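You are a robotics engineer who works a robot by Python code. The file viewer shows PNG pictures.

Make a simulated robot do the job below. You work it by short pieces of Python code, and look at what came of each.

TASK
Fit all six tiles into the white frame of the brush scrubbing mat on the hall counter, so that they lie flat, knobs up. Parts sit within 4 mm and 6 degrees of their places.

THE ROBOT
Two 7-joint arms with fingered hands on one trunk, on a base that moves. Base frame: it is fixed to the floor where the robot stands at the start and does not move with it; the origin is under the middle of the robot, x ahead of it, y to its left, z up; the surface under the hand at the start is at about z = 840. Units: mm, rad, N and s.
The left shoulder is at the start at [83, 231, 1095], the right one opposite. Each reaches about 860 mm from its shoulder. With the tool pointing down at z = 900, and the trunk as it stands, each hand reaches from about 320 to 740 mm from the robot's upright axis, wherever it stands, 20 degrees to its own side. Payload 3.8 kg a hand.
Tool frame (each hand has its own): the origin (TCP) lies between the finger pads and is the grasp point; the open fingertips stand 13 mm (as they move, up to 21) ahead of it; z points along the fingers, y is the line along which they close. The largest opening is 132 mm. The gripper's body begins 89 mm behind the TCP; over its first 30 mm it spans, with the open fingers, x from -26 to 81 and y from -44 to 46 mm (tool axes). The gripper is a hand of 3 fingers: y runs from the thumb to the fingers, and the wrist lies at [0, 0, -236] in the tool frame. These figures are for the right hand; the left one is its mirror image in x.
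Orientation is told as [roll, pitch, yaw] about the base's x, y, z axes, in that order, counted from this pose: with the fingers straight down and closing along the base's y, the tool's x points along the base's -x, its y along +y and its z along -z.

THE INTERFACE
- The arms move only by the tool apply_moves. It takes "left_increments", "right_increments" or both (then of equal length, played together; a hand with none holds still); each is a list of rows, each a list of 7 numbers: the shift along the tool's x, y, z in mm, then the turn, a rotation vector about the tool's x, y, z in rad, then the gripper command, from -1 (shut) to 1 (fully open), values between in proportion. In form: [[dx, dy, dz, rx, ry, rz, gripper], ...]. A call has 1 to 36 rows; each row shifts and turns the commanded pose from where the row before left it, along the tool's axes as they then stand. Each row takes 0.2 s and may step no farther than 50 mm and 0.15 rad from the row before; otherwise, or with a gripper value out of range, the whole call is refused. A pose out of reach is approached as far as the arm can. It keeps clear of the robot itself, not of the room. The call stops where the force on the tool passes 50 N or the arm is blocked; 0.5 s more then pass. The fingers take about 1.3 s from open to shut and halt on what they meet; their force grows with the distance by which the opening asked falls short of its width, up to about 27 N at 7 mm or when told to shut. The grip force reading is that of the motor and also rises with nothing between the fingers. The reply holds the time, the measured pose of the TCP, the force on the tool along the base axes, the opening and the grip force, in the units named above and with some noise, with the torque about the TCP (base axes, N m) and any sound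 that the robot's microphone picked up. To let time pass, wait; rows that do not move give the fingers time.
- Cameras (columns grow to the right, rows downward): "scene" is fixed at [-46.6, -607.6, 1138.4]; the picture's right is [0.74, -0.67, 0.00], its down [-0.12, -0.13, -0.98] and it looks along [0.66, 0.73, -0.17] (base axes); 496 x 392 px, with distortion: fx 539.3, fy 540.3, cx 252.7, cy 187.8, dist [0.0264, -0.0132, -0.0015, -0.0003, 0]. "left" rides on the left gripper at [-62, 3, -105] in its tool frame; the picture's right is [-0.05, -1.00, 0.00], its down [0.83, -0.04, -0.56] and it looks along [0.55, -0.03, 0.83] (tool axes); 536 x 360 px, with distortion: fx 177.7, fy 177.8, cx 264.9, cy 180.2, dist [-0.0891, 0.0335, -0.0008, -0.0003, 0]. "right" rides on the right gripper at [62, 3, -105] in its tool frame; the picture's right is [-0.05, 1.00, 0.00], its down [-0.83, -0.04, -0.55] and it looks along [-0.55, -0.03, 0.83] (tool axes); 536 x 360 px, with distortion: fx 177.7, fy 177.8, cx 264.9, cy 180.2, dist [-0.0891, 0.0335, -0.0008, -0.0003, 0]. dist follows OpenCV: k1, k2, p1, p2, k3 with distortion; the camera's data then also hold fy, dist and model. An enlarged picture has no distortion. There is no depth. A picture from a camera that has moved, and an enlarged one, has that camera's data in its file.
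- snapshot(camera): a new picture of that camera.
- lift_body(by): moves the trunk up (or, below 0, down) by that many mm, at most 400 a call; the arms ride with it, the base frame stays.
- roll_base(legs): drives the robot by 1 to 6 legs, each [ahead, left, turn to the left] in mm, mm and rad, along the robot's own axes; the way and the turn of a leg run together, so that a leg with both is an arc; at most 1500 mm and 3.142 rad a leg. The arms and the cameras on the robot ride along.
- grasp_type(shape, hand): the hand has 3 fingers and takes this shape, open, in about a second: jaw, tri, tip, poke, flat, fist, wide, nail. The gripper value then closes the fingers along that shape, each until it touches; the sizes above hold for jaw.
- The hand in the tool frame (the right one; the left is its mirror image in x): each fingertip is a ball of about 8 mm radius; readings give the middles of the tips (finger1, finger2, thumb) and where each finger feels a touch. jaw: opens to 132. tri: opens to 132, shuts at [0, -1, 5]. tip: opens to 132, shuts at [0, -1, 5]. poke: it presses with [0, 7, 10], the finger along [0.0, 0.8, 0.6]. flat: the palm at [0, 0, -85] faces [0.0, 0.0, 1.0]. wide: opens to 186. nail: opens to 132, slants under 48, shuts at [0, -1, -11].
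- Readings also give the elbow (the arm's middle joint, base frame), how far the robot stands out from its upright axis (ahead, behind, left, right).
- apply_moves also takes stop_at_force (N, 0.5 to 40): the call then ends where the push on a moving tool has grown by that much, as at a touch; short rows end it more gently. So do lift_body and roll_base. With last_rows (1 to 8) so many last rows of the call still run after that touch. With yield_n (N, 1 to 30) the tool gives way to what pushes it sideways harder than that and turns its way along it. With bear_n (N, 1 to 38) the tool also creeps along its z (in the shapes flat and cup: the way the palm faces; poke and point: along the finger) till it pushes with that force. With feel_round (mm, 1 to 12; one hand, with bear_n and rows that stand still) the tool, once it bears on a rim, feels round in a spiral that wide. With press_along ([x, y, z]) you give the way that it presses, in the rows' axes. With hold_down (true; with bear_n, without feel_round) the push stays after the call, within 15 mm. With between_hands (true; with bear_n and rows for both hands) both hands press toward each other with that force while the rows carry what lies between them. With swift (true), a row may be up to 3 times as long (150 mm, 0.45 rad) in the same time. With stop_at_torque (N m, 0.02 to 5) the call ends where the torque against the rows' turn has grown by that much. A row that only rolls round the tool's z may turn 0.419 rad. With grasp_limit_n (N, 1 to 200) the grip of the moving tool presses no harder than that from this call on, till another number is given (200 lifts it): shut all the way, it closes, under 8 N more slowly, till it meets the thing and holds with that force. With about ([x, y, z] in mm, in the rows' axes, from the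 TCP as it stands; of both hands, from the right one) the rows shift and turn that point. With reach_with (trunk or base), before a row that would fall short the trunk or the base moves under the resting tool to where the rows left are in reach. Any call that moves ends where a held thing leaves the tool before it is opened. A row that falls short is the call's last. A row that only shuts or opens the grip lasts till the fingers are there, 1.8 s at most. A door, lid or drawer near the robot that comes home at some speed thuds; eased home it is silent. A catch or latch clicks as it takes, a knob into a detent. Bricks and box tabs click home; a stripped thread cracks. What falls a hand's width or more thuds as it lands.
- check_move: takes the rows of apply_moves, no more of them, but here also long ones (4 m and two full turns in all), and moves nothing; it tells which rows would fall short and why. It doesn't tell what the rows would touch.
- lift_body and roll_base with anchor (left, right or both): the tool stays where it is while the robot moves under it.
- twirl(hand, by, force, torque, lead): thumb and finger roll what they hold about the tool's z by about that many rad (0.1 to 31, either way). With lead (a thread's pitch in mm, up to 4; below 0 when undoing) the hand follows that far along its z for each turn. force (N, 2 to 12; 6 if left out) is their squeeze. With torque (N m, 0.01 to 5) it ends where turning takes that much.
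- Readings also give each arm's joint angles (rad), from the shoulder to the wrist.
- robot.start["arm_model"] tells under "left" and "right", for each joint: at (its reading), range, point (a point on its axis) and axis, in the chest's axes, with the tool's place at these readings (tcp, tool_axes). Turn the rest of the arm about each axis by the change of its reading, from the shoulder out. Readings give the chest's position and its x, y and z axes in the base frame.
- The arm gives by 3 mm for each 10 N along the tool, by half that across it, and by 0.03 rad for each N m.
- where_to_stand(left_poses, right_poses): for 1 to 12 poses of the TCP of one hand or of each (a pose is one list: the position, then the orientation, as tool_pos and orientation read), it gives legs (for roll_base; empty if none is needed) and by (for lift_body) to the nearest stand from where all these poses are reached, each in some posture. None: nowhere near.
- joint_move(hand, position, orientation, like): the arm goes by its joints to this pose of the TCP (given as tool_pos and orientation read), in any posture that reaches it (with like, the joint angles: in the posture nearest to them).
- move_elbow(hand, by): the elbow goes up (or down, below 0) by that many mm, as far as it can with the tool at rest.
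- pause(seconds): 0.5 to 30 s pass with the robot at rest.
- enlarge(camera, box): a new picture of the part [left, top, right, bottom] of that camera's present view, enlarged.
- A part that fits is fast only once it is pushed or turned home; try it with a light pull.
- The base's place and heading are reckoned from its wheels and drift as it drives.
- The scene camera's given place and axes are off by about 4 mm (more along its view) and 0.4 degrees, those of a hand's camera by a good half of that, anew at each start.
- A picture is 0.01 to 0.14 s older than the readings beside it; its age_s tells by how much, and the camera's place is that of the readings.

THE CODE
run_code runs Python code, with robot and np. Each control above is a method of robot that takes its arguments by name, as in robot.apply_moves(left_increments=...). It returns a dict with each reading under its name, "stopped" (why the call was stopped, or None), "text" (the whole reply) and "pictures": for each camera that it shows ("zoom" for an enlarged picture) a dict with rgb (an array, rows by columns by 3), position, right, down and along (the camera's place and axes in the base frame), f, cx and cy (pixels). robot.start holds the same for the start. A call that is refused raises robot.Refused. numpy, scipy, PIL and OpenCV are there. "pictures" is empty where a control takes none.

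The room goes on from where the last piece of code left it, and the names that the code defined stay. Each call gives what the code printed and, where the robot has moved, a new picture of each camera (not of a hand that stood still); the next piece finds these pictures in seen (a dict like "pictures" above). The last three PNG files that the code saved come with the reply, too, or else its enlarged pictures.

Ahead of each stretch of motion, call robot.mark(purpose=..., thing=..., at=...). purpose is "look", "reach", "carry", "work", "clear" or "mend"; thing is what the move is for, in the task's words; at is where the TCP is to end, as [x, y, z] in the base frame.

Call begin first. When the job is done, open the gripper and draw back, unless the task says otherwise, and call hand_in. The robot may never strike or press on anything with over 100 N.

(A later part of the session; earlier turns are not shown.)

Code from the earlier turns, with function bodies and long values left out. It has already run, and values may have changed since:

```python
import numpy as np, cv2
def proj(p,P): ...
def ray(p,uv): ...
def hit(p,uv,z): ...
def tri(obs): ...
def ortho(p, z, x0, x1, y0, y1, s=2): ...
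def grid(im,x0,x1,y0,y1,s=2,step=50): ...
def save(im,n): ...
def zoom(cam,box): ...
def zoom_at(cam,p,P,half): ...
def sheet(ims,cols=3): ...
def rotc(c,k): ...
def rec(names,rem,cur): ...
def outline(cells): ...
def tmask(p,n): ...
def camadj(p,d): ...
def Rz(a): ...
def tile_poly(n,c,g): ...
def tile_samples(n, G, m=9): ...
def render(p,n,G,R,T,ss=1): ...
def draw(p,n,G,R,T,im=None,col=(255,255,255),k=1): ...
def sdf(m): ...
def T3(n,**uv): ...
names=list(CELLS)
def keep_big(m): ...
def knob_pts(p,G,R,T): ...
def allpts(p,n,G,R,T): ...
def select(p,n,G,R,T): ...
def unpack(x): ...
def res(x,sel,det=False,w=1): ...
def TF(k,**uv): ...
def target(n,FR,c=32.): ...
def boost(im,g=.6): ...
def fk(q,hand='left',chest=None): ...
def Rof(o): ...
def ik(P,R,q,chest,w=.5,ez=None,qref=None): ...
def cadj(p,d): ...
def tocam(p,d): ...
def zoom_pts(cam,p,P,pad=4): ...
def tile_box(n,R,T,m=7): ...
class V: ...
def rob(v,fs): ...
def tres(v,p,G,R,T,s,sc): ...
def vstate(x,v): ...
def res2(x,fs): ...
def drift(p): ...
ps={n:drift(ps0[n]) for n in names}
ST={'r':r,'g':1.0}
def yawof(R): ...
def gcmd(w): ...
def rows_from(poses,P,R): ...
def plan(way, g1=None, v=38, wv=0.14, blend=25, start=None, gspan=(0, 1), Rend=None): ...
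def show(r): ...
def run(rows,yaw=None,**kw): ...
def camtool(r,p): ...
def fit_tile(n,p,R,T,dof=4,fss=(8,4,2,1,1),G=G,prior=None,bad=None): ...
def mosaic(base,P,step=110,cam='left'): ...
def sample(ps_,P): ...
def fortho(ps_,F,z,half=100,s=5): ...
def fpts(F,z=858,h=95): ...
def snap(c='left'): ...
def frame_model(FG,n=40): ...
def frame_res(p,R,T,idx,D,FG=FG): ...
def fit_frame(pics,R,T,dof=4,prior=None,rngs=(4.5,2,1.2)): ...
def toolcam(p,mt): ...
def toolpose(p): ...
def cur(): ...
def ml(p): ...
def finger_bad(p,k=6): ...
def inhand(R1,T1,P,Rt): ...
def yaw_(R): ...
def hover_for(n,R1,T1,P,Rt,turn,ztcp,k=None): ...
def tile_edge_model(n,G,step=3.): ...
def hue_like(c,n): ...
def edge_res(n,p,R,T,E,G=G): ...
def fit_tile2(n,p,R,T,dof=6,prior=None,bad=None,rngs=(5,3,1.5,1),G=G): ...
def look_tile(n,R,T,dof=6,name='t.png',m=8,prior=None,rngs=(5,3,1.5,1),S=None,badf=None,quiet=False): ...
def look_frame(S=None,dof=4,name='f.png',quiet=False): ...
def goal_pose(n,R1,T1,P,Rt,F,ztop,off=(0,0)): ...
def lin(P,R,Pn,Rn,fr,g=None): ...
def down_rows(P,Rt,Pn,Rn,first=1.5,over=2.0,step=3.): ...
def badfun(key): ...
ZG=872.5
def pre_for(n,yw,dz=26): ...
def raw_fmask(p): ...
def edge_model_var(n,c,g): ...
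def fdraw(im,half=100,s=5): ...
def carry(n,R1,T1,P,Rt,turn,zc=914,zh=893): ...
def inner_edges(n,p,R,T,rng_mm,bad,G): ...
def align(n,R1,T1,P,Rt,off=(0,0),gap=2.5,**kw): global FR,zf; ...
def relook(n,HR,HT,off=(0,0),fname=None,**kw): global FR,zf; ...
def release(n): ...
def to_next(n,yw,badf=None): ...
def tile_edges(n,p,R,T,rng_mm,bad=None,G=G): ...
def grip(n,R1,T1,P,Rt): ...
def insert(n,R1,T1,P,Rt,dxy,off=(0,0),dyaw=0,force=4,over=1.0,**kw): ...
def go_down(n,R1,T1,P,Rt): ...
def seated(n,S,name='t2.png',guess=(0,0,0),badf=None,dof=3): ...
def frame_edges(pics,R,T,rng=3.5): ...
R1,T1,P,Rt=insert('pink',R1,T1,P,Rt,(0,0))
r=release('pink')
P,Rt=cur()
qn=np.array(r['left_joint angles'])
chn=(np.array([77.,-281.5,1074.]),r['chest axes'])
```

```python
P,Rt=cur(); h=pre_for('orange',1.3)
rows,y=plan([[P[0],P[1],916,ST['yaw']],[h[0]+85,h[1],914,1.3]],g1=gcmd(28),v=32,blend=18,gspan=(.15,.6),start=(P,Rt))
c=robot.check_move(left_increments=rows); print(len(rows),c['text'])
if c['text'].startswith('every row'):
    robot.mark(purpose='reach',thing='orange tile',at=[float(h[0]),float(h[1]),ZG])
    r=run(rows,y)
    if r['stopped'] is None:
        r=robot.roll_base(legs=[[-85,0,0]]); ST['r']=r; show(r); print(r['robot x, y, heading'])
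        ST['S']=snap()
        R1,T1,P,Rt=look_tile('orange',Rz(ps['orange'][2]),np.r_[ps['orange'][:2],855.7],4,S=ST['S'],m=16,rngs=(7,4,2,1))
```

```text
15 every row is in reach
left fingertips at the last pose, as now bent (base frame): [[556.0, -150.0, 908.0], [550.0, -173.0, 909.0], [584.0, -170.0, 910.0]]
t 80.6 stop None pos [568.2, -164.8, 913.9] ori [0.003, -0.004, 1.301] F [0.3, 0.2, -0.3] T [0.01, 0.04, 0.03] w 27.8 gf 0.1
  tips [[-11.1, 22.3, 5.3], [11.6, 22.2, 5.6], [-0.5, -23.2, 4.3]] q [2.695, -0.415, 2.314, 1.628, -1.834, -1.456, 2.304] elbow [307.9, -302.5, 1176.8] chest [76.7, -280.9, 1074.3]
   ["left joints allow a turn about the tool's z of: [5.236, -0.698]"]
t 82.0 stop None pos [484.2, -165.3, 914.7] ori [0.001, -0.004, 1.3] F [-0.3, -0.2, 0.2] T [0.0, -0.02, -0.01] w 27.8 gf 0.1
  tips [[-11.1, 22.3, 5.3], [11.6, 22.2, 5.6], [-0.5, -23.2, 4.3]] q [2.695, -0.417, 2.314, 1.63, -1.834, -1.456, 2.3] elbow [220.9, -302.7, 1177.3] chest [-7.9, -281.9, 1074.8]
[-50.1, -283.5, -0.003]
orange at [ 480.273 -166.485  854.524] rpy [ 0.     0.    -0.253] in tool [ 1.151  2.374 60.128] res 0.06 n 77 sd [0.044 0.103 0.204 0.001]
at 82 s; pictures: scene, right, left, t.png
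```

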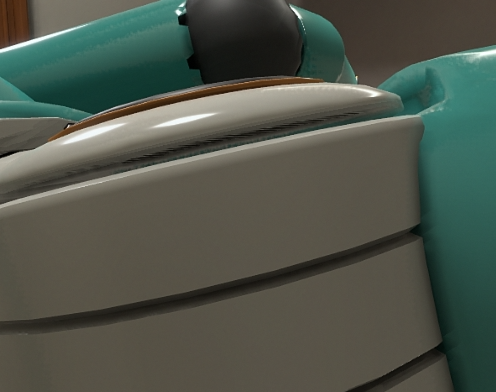

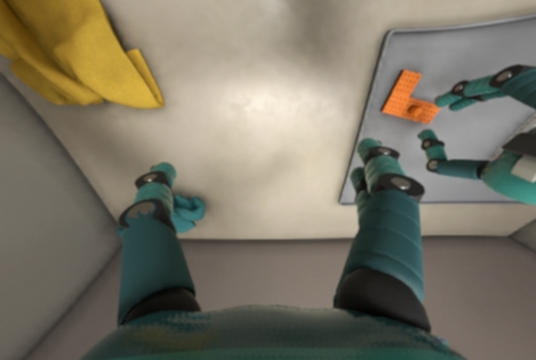

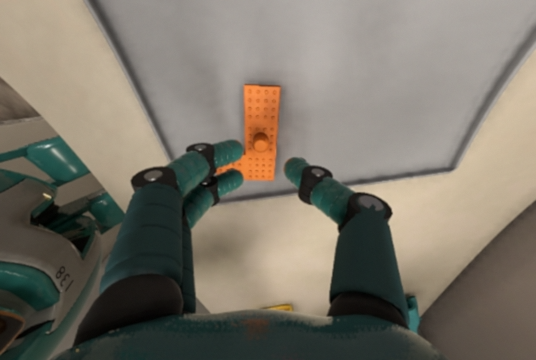

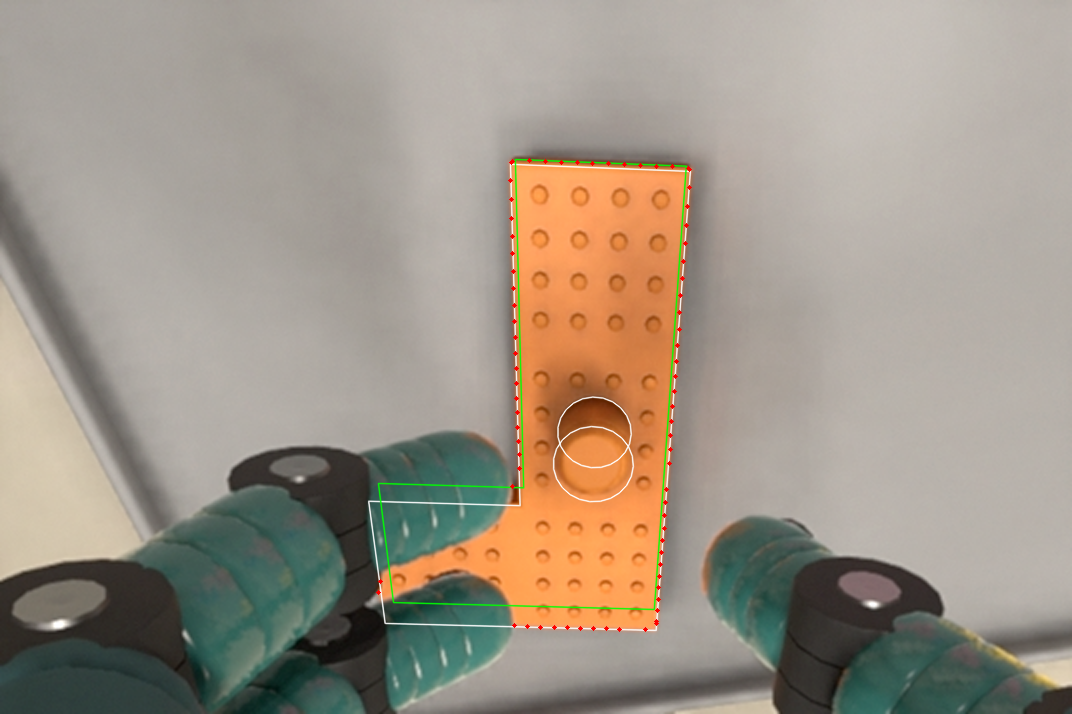

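```python
KN=np.array([0.2,2.,17.0])
r=go_down('orange',R1,T1,P,Rt)
R1,T1,P,Rt=look_tile('orange',R1,T1,4,rngs=(3,1.5,1)); print(P)
```

```text
t 83.2 stop None pos [485.7, -166.8, 871.3] ori [0.003, -0.004, 1.301] F [-0.5, 0.6, 0.6] T [0.04, 0.01, -0.01] w 27.8 gf 0.1
  tips [[-11.1, 22.3, 5.3], [11.6, 22.2, 5.6], [-0.5, -23.2, 4.3]] q [2.686, -0.407, 2.419, 1.651, -1.826, -1.335, 2.299] elbow [227.3, -302.2, 1169.2] chest [-6.7, -282.4, 1072.7]
   ["left joints allow a turn about the tool's z of: [5.236, -0.698]"]
orange at [ 481.643 -167.023  854.48 ] rpy [ 0.     0.    -0.254] in tool [ 0.823  2.645 16.518] res 0.09 n 74 sd [0.051 0.151 0.196 0.002]
[ 484.406 -166.993  870.999]
at 83 s; pictures: scene, left, t.png
```

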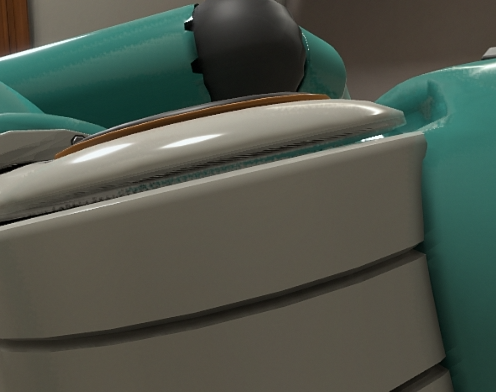

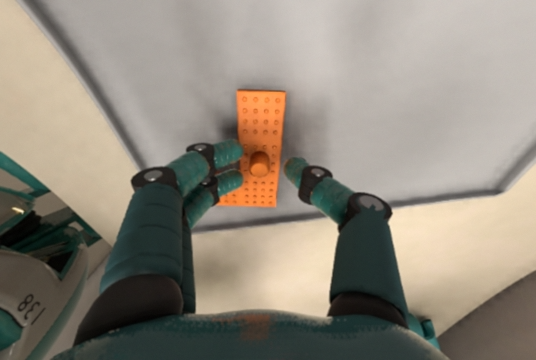

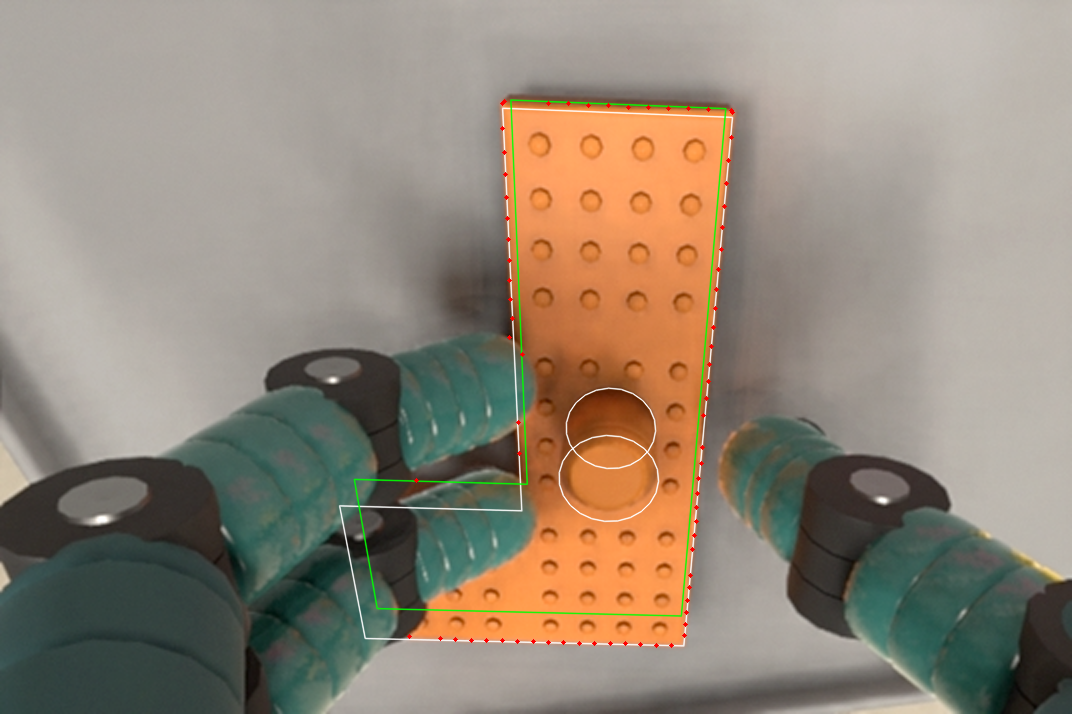

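```python
KN=np.array([0.2,2.2,16.7])
R1,T1,P,Rt=grip('orange',R1,T1,P,Rt)
```

```text
fine [0.623 0.    0.   ]
t 85.0 stop None pos [482.8, -167.8, 872.1] ori [0.003, -0.004, 1.3] F [-0.4, 0.4, -0.2] T [0.02, -0.01, 0.02] w 5.5 gf 4.4
  tips [[-12.3, 12.5, 4.9], [12.3, 7.3, 4.7], [-0.2, -12.5, 3.7]] q [2.688, -0.408, 2.421, 1.653, -1.824, -1.337, 2.299] elbow [223.9, -303.0, 1169.7] chest [-6.8, -282.5, 1072.7]
   ['left_touch: [[-7.9, 7.5, 4.9], [5.0, 4.9, 5.8], [-0.5, -5.2, 4.4]]', "left joints allow a turn about the tool's z of: [5.236, -0.698]"]
orange at [ 482.544 -163.783  855.703] rpy [ 0.004 -0.006 -0.254] in tool [-1.044  2.061 15.938] res 0.02 n 39 sd [0.303 1.435 0.737 0.003 0.02  0.013]
at 85 s; pictures: scene, left, t.png
```

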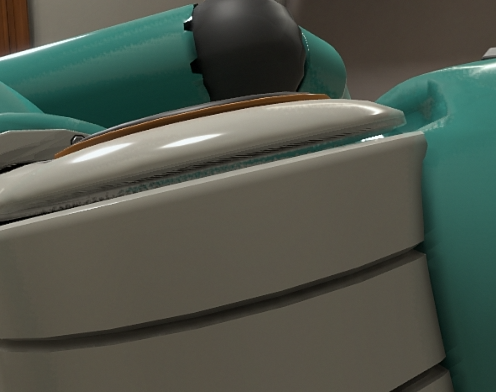

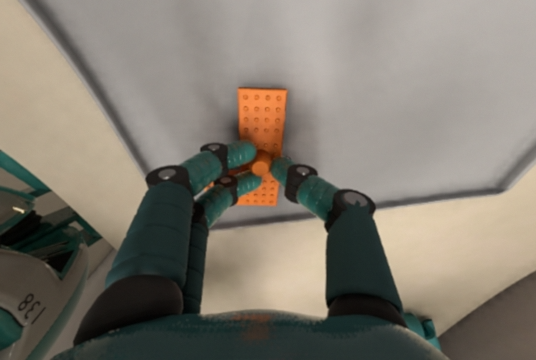

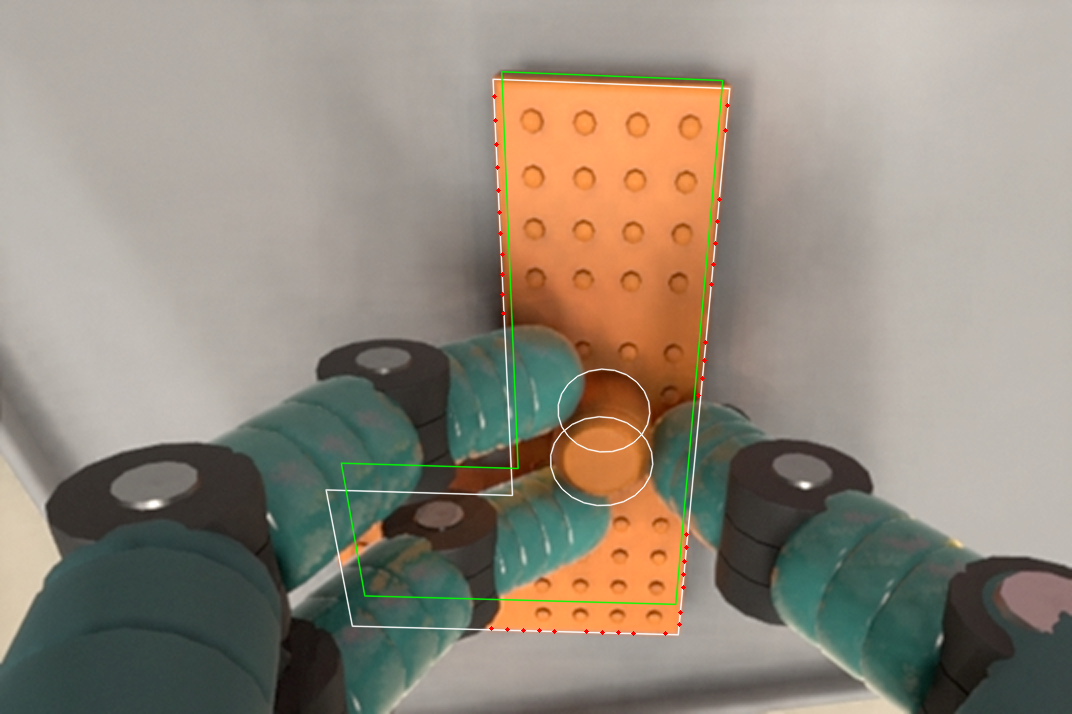

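```python
R1,T1,P,Rt=look_tile('orange',R1,T1,6,rngs=(2,1),prior=[5,5,3,.1,.03,.03],name=None)
HR,HT=inhand(R1,T1,P,Rt); FR=np.array([522.8,131.,-.051])
r=carry('orange',R1,T1,P,Rt,-1.37,zc=912,zh=894)
if r: R1,T1,P,Rt=relook('orange',HR,HT,fname='f.png',rngs=(5,3,1.5,1),prior=[5,5,3,.2,.1,.1])
```

```text
orange at [ 482.416 -164.354  855.404] rpy [ 0.012 -0.004 -0.253] in tool [-0.457  2.031 16.233] res 0.04 n 64 sd [0.058 0.138 0.266 0.002 0.006 0.01 ]
hover [486.981  66.721 894.     -0.07 ]
t 88.4 stop None pos [487.2, 64.5, 893.0] ori [-0.002, -0.001, -0.069] F [-0.7, 0.3, 0.3] T [0.02, -0.02, 0.01] w 4.0 gf 8.1
  tips [[-11.8, 11.6, 5.3], [12.3, 6.3, 5.3], [-0.3, -11.2, 3.6]] q [2.494, 0.058, 2.196, 1.641, -1.904, -1.325, 0.452] elbow [320.0, -175.2, 1195.9] chest [-7.6, -282.4, 1074.8]
   ['left_touch: [[-6.9, 9.0, 4.0], [5.0, 4.7, 4.0], [-0.8, -3.9, 3.9]]', "left joints allow a turn about the tool's z of: [3.665, -2.618]"]
orange at [488.066  68.151 876.362] rpy [ 0.008 -0.055 -1.659] in tool [-0.813  2.594 16.312] res 0.06 n 59 sd [0.133 0.062 0.276 0.002 0.014 0.006]
frame [523.014 131.762 860.465] [ 0.     0.    -0.052] [(1, 28, -0.03, 0.03), (2, 8, 0.01, 0.04), (3, 28, 0.04, 0.08), (4, 32, 0.06, 0.06)]
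  error xy [ 0.318 -1.351] yaw -0.037 tilt [-0.003  0.055] to go down 15.9
at 88 s; pictures: scene, left, t.png, f.png
```

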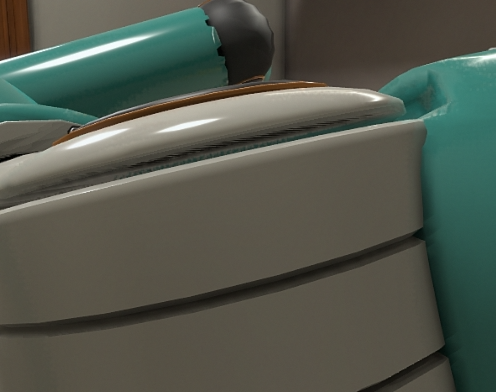

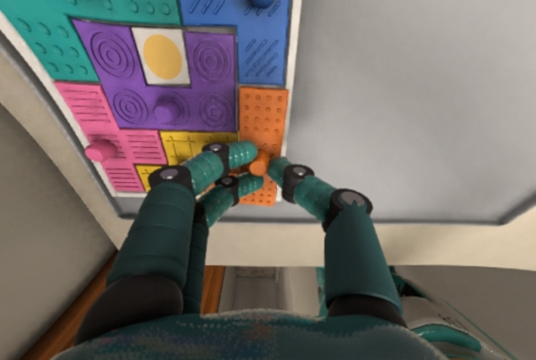

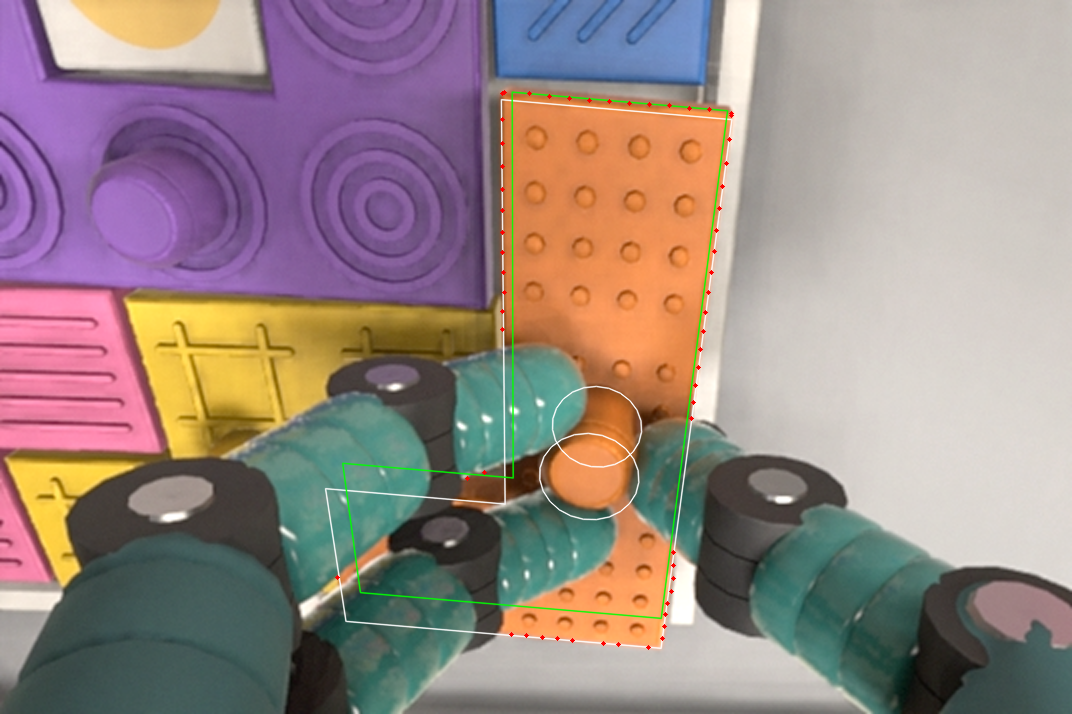

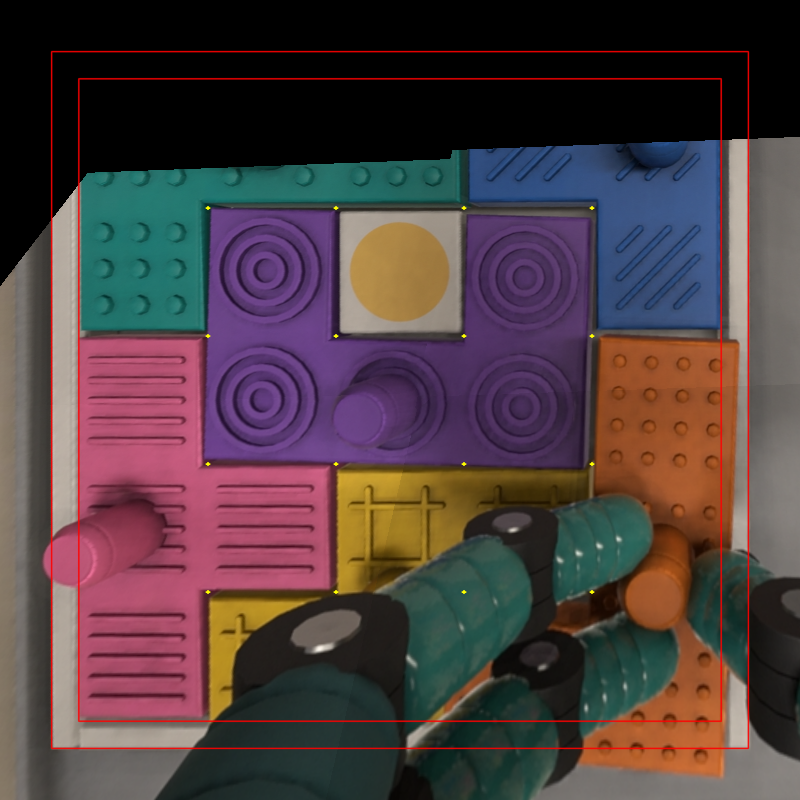

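```python
R1,T1,P,Rt=align('orange',R1,T1,P,Rt,off=(-.7,-.4))
```

```text
error xy [ 1.038 -0.988] yaw -0.037 tilt [-0.003  0.055] to go down 4.2
t 89.1 stop None pos [485.8, 64.6, 887.8] ori [0.049, 0.012, -0.034] F [0.4, 0.6, -0.6] T [-0.01, -0.01, -0.01] w 4.0 gf 8.1
  tips [[-11.8, 11.6, 5.3], [12.3, 6.3, 5.3], [-0.3, -11.2, 3.6]] q [2.478, 0.016, 2.182, 1.651, -1.908, -1.302, 0.503] elbow [317.4, -183.8, 1182.8] chest [-7.5, -282.4, 1074.8]
   ['left_touch: [[-7.2, 8.1, 4.4], [5.0, 4.7, 4.2], [-1.2, -4.0, 4.0]]', "left joints allow a turn about the tool's z of: [3.665, -2.443]"]
orange at [485.923  68.806 872.271] rpy [-0.007 -0.007 -1.627] in tool [-1.378  2.637 15.775] res 0.04 n 63 sd [0.106 0.05  0.257 0.001 0.009 0.006]
frame [521.303 131.554 860.39 ] [ 0.     0.    -0.051] [(1, 28, -0.03, 0.06), (2, 10, 0.01, 0.05), (3, 26, 0.01, 0.03), (4, 32, 0.06, 0.06)]
  error xy [ 0.53  -0.081] yaw -0.006 tilt [0.008 0.007] to go down 11.9
at 89 s; pictures: scene, left, t.png
```

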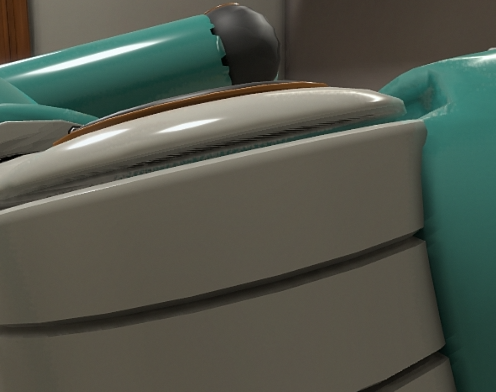

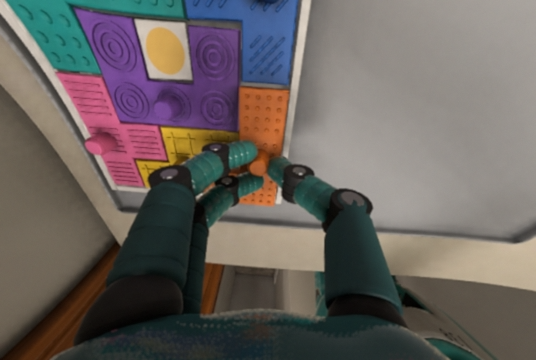

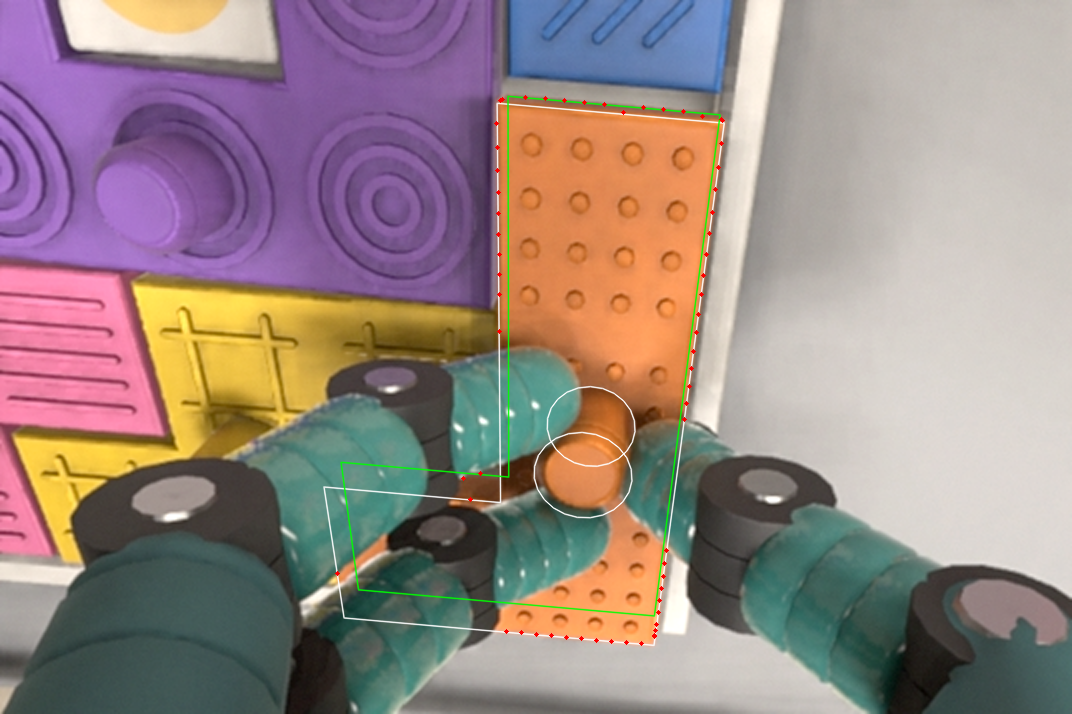

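```python
R1,T1,P,Rt=insert('orange',R1,T1,P,Rt,(-.45,0),dyaw=.005,over=.8)
```

```text
t 90.5 stop None pos [485.7, 66.2, 876.0] ori [0.05, 0.011, -0.029] F [0.1, -0.1, 1.3] T [-0.02, -0.02, -0.01] w 3.9 gf 7.9
  tips [[-11.8, 11.6, 5.3], [12.5, 7.2, 4.8], [-0.3, -11.2, 3.6]] q [2.457, 0.012, 2.189, 1.656, -1.885, -1.286, 0.501] elbow [317.4, -182.1, 1176.1] chest [-7.7, -282.5, 1074.9]
   ['left_touch: [[-7.4, 8.1, 5.0], [5.6, 5.7, 4.8], [-2.2, -5.4, 5.0]]', "left joints allow a turn about the tool's z of: [3.665, -2.443]"]
orange at [485.931  69.871 861.556] rpy [-0.007 -0.008 -1.625] in tool [-1.427  2.693 15.665] res 0.04 n 42 sd [0.722 0.057 0.396 0.002 0.013 0.011]
frame [521.974 131.9   861.466] [ 0.    0.   -0.05] [(1, 26, -0.07, 0.07), (2, 19, 0.09, 0.09), (3, 26, 0.03, 0.06), (4, 32, 0.06, 0.11)]
  error xy [-0.912  0.308] yaw -0.005 tilt [0.007 0.008] to go down 0.1
at 90 s; pictures: scene, left, t.png, f.png
```

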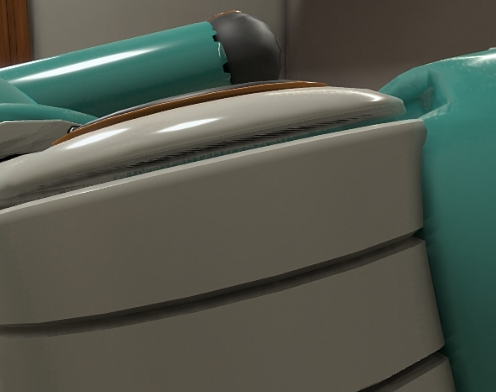

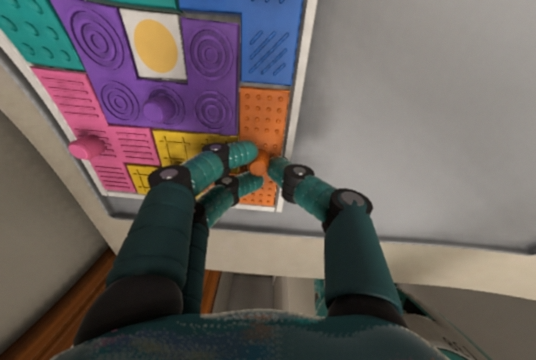

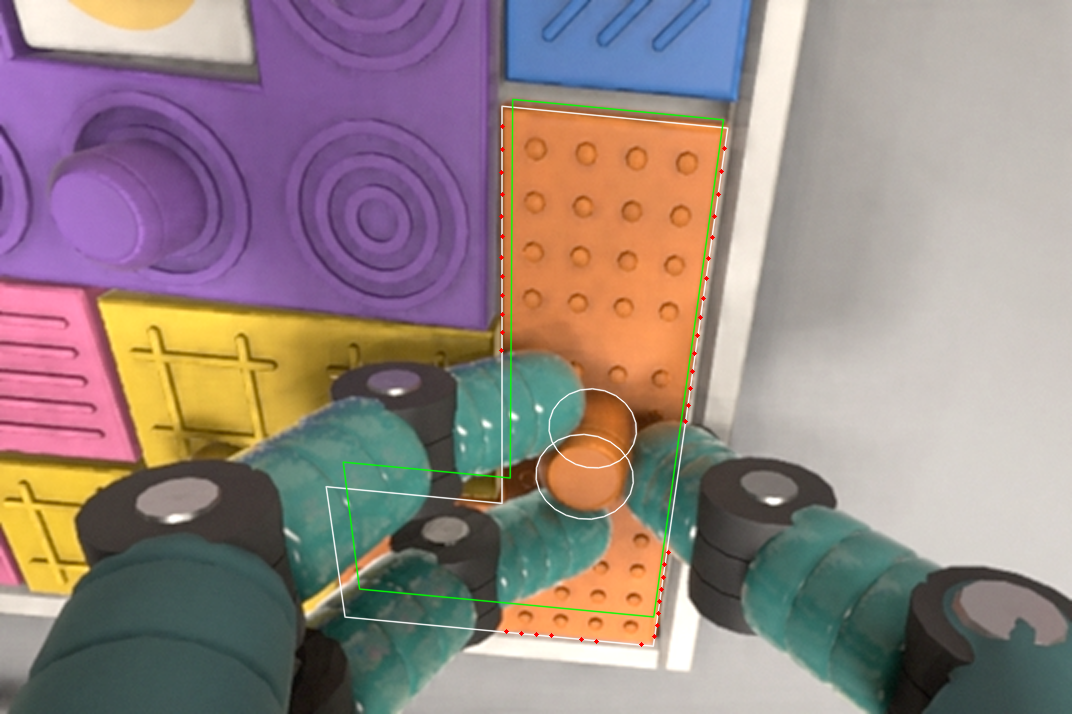

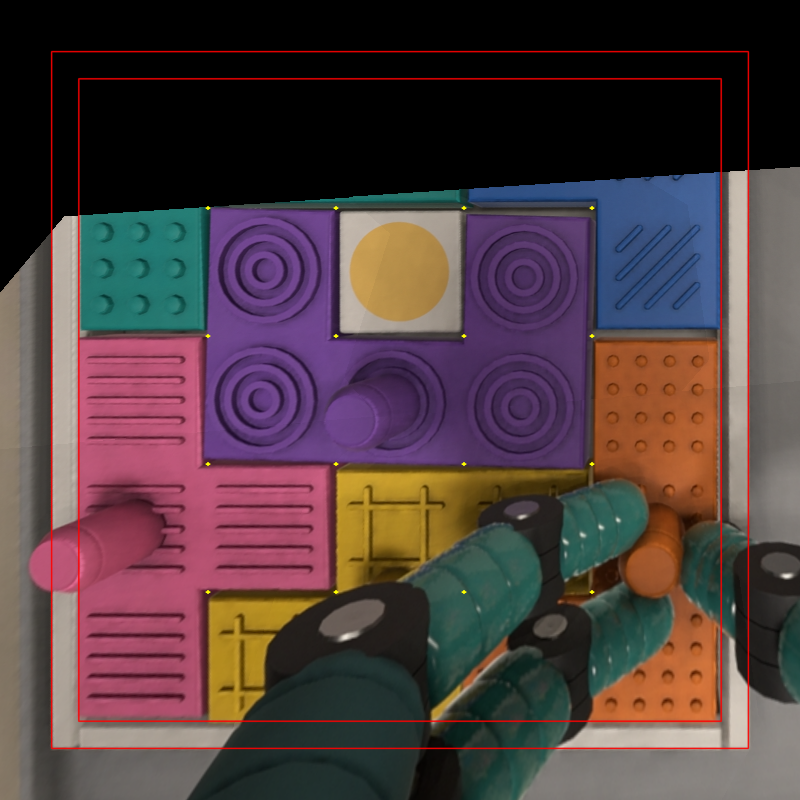

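```python
r=release('orange')
P,Rt=cur()
rows,y=plan([[P[0],P[1],925,ST['yaw']],[508,108,1035,-.03]],g1=1.0,v=24,blend=20,gspan=(.3,1),start=(P,Rt))
c=robot.check_move(left_increments=rows); print(len(rows),c['text']); print(np.array(rows)[:5])
if c['text'].startswith('every row'):
    robot.mark(purpose='clear',thing='orange tile',at=[508,108,1035])
    r=run(rows,y)
    S=snap(); Rf,Tf=look_frame(S,4,None); FR=np.r_[Tf[:2],yaw_(Rf)]; zf=Tf[2]
    save(fdraw(boost(fortho(ST['M'],FR,zf,half=100,s=5),.85),half=100,s=5),'f.png')
    save(cv2.resize(zoom_pts('left',S,fpts(FR,h=105))['rgb'],None,fx=2,fy=2,interpolation=cv2.INTER_CUBIC),'z.png')
```

```text
t 91.6 stop None pos [486.6, 65.9, 874.8] ori [0.047, 0.012, -0.025] F [0.4, 0.7, 0.8] T [0.02, -0.02, -0.02] w 17.3 gf 0.1
  tips [[-12.0, 17.1, 5.7], [11.5, 16.1, 6.0], [0.0, -16.5, 3.4]] q [2.456, 0.012, 2.19, 1.656, -1.883, -1.285, 0.501] elbow [320.4, -182.8, 1175.5] chest [-7.6, -282.4, 1074.8]
   ['left_mean force: [-0.3, -0.05, 1.27]', 'left_touch: [-, -, [-4.6, -18.8, 13.5]]', "left joints allow a turn about the tool's z of: [3.665, -2.443]"]
10 every row is in reach
left fingertips at the last pose, as now bent (base frame): [[521.0, 125.0, 1030.0], [497.0, 124.0, 1030.0], [508.0, 91.0, 1031.0]]
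[[  0.087   0.363  -7.313   0.002  -0.001   0.006  -0.758]
 [  0.17    0.693 -14.627   0.004  -0.001   0.013  -0.758]
 [ -0.218   1.872 -21.86    0.006  -0.002   0.016  -0.758]
 [ -2.265   5.971 -20.966   0.006  -0.002   0.002  -0.534]
 [ -3.605   8.575 -19.9     0.006  -0.002  -0.007  -0.209]]
t 94.2 stop None pos [507.4, 107.4, 1035.2] ori [0.003, -0.002, -0.026] F [0.3, 0.2, 0.4] T [-0.02, 0.03, 0.01] w 123.7 gf 0.1
  tips [[-12.4, 69.9, 6.1], [12.2, 73.1, 4.6], [0.1, -73.8, 4.3]] q [2.604, 0.257, 2.025, 1.307, -2.098, -1.595, 0.606] elbow [312.6, -120.4, 1247.9] chest [-7.6, -282.4, 1075.0]
   ["left joints allow a turn about the tool's z of: [3.84, -2.443]"]
frame [523.313 131.146 861.266] [ 0.    0.   -0.05] [(0, 40, -0.01, 0.03), (1, 40, 0.07, 0.07), (2, 40, -0.1, 0.1), (3, 40, 0.06, 0.06), (4, 32, 0.0, 0.12)]
at 94 s; pictures: scene, left, f.png, z.png
```

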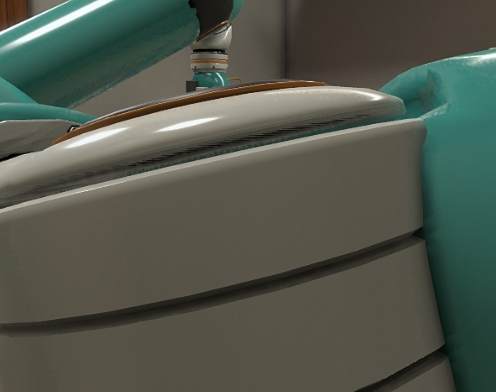

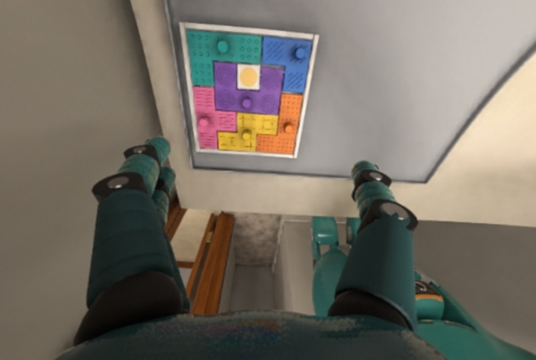

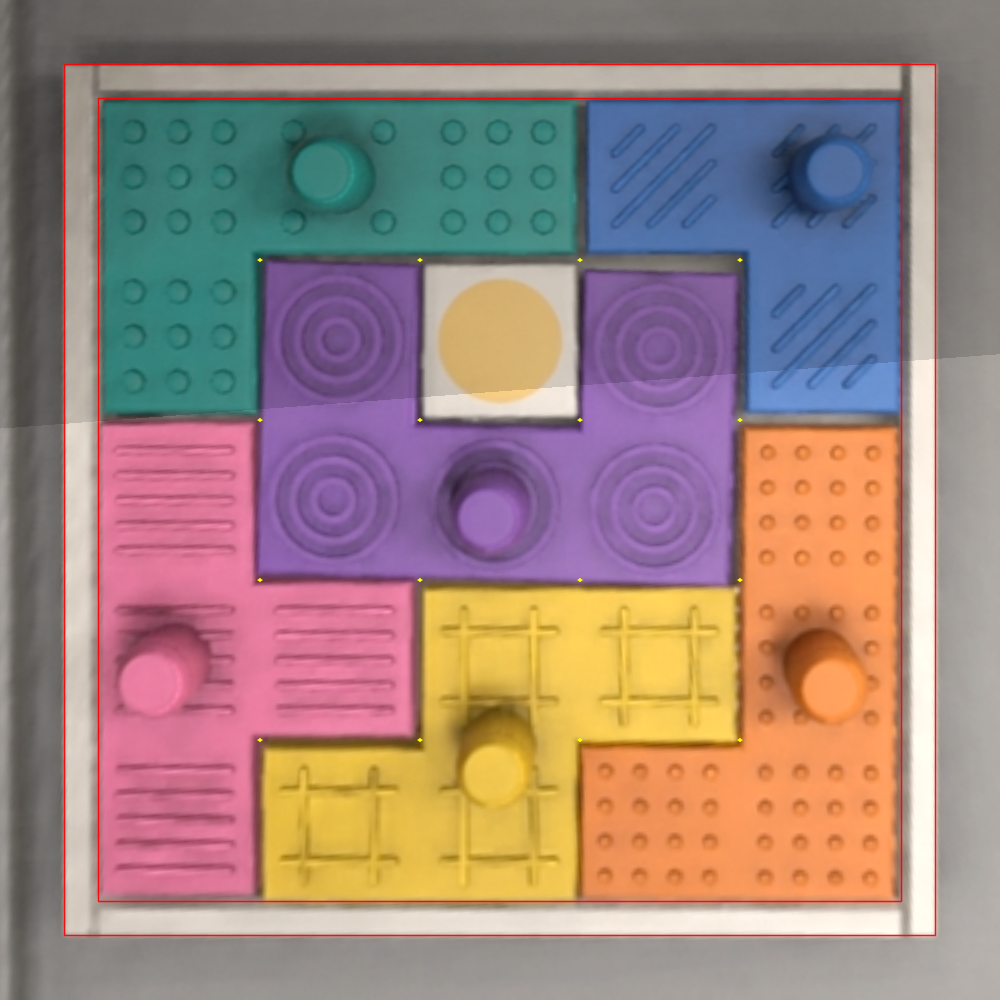

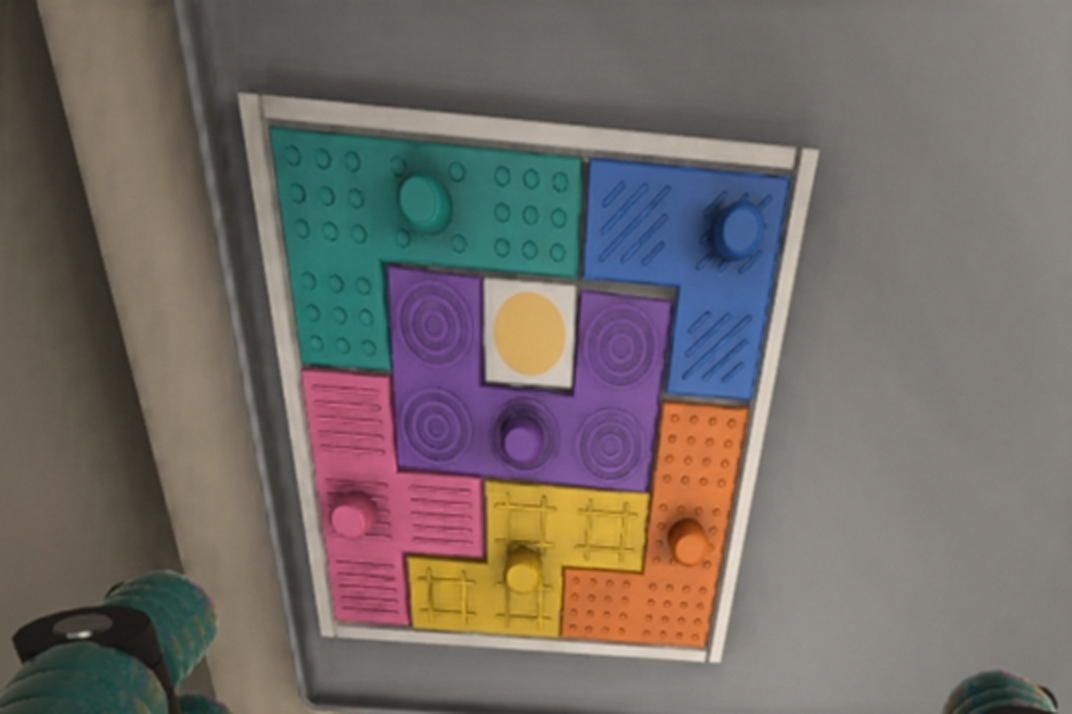

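```python
S=snap(); ST['toponly']=False
for n in names:
    t=target(n,FR); R=Rz(t[2]); T=np.r_[t[:2],zf]
    d,a=seated(n,S,name=None,guess=(-.7,.8,-.025) if n=='purple' else (0,0,0))
    ST['toponly']=True
    R1,T1,_,_=look_tile(n,Rz(t[2]+a),T+Rz(FR[2])@d,6,S=S,name=None,rngs=(1,.7),prior=[3,3,8,.1,.1,.1],quiet=True); ST['toponly']=False
    print('     free fit: height %.1f'%(T1[2]-zf),'tilt',R1[:2,2])
zz=zoom_pts('left',S,np.array([[440,50,861],[440,135,861],[520,50,861],[520,135,861.]]))
save(cv2.resize(zz['rgb'],None,fx=2,fy=2,interpolation=cv2.INTER_CUBIC),'z.png')
print(ST['r']['left_width'])
```

```text
teal offset in frame [ 0.552  0.216 -0.024] yaw -0.000 n 89 res 0.10
     free fit: height -1.6 tilt [ 0.008 -0.021]
orange offset in frame [-0.971  0.103 -0.006] yaw -0.004 n 61 res 0.04
     free fit: height -2.0 tilt [-0.023  0.015]
pink offset in frame [ 0.251  0.442 -0.003] yaw -0.002 n 50 res 0.09
     free fit: height -0.6 tilt [-0.022 -0.028]
yellow offset in frame [-1.022 -0.218 -0.018] yaw 0.000 n 59 res 0.11
     free fit: height -1.6 tilt [-0.003 -0.012]
blue offset in frame [ 0.731 -0.793 -0.019] yaw 0.002 n 67 res 0.06
     free fit: height -1.1 tilt [ 0.    -0.024]
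purple offset in frame [-1.003  0.963 -0.015] yaw -0.026 n 88 res 0.26
     free fit: height 2.5 tilt [0.009 0.101]
123.7
at 94 s; pictures: z.png
```

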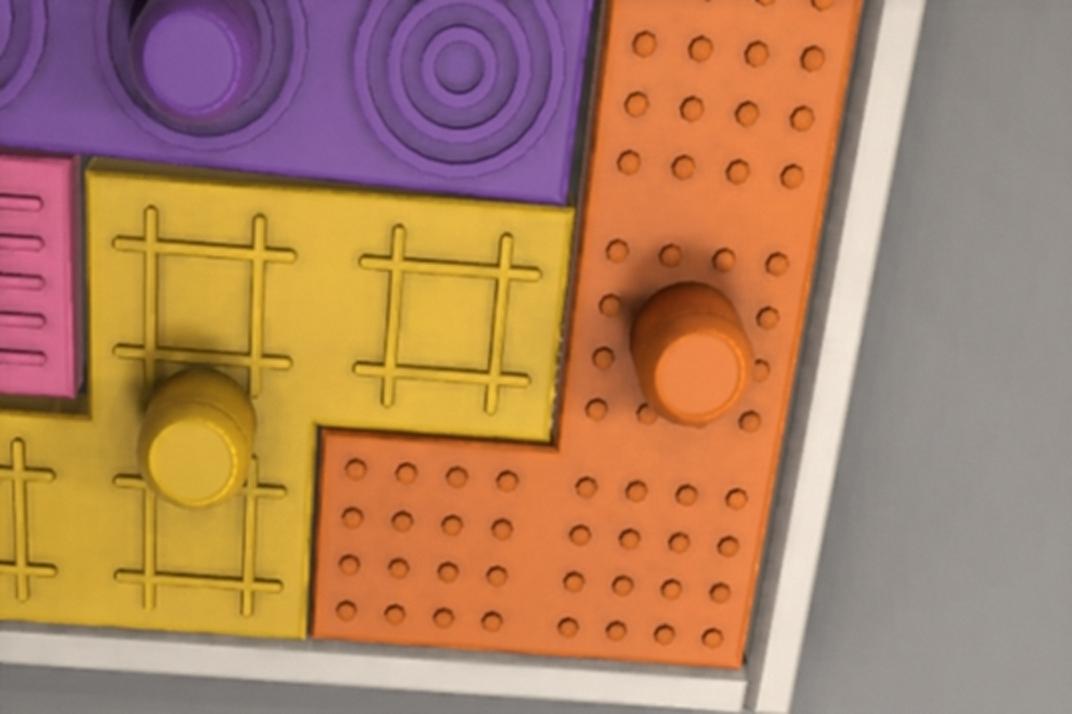

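Request:
hand_in()

```text
Handed in.
```

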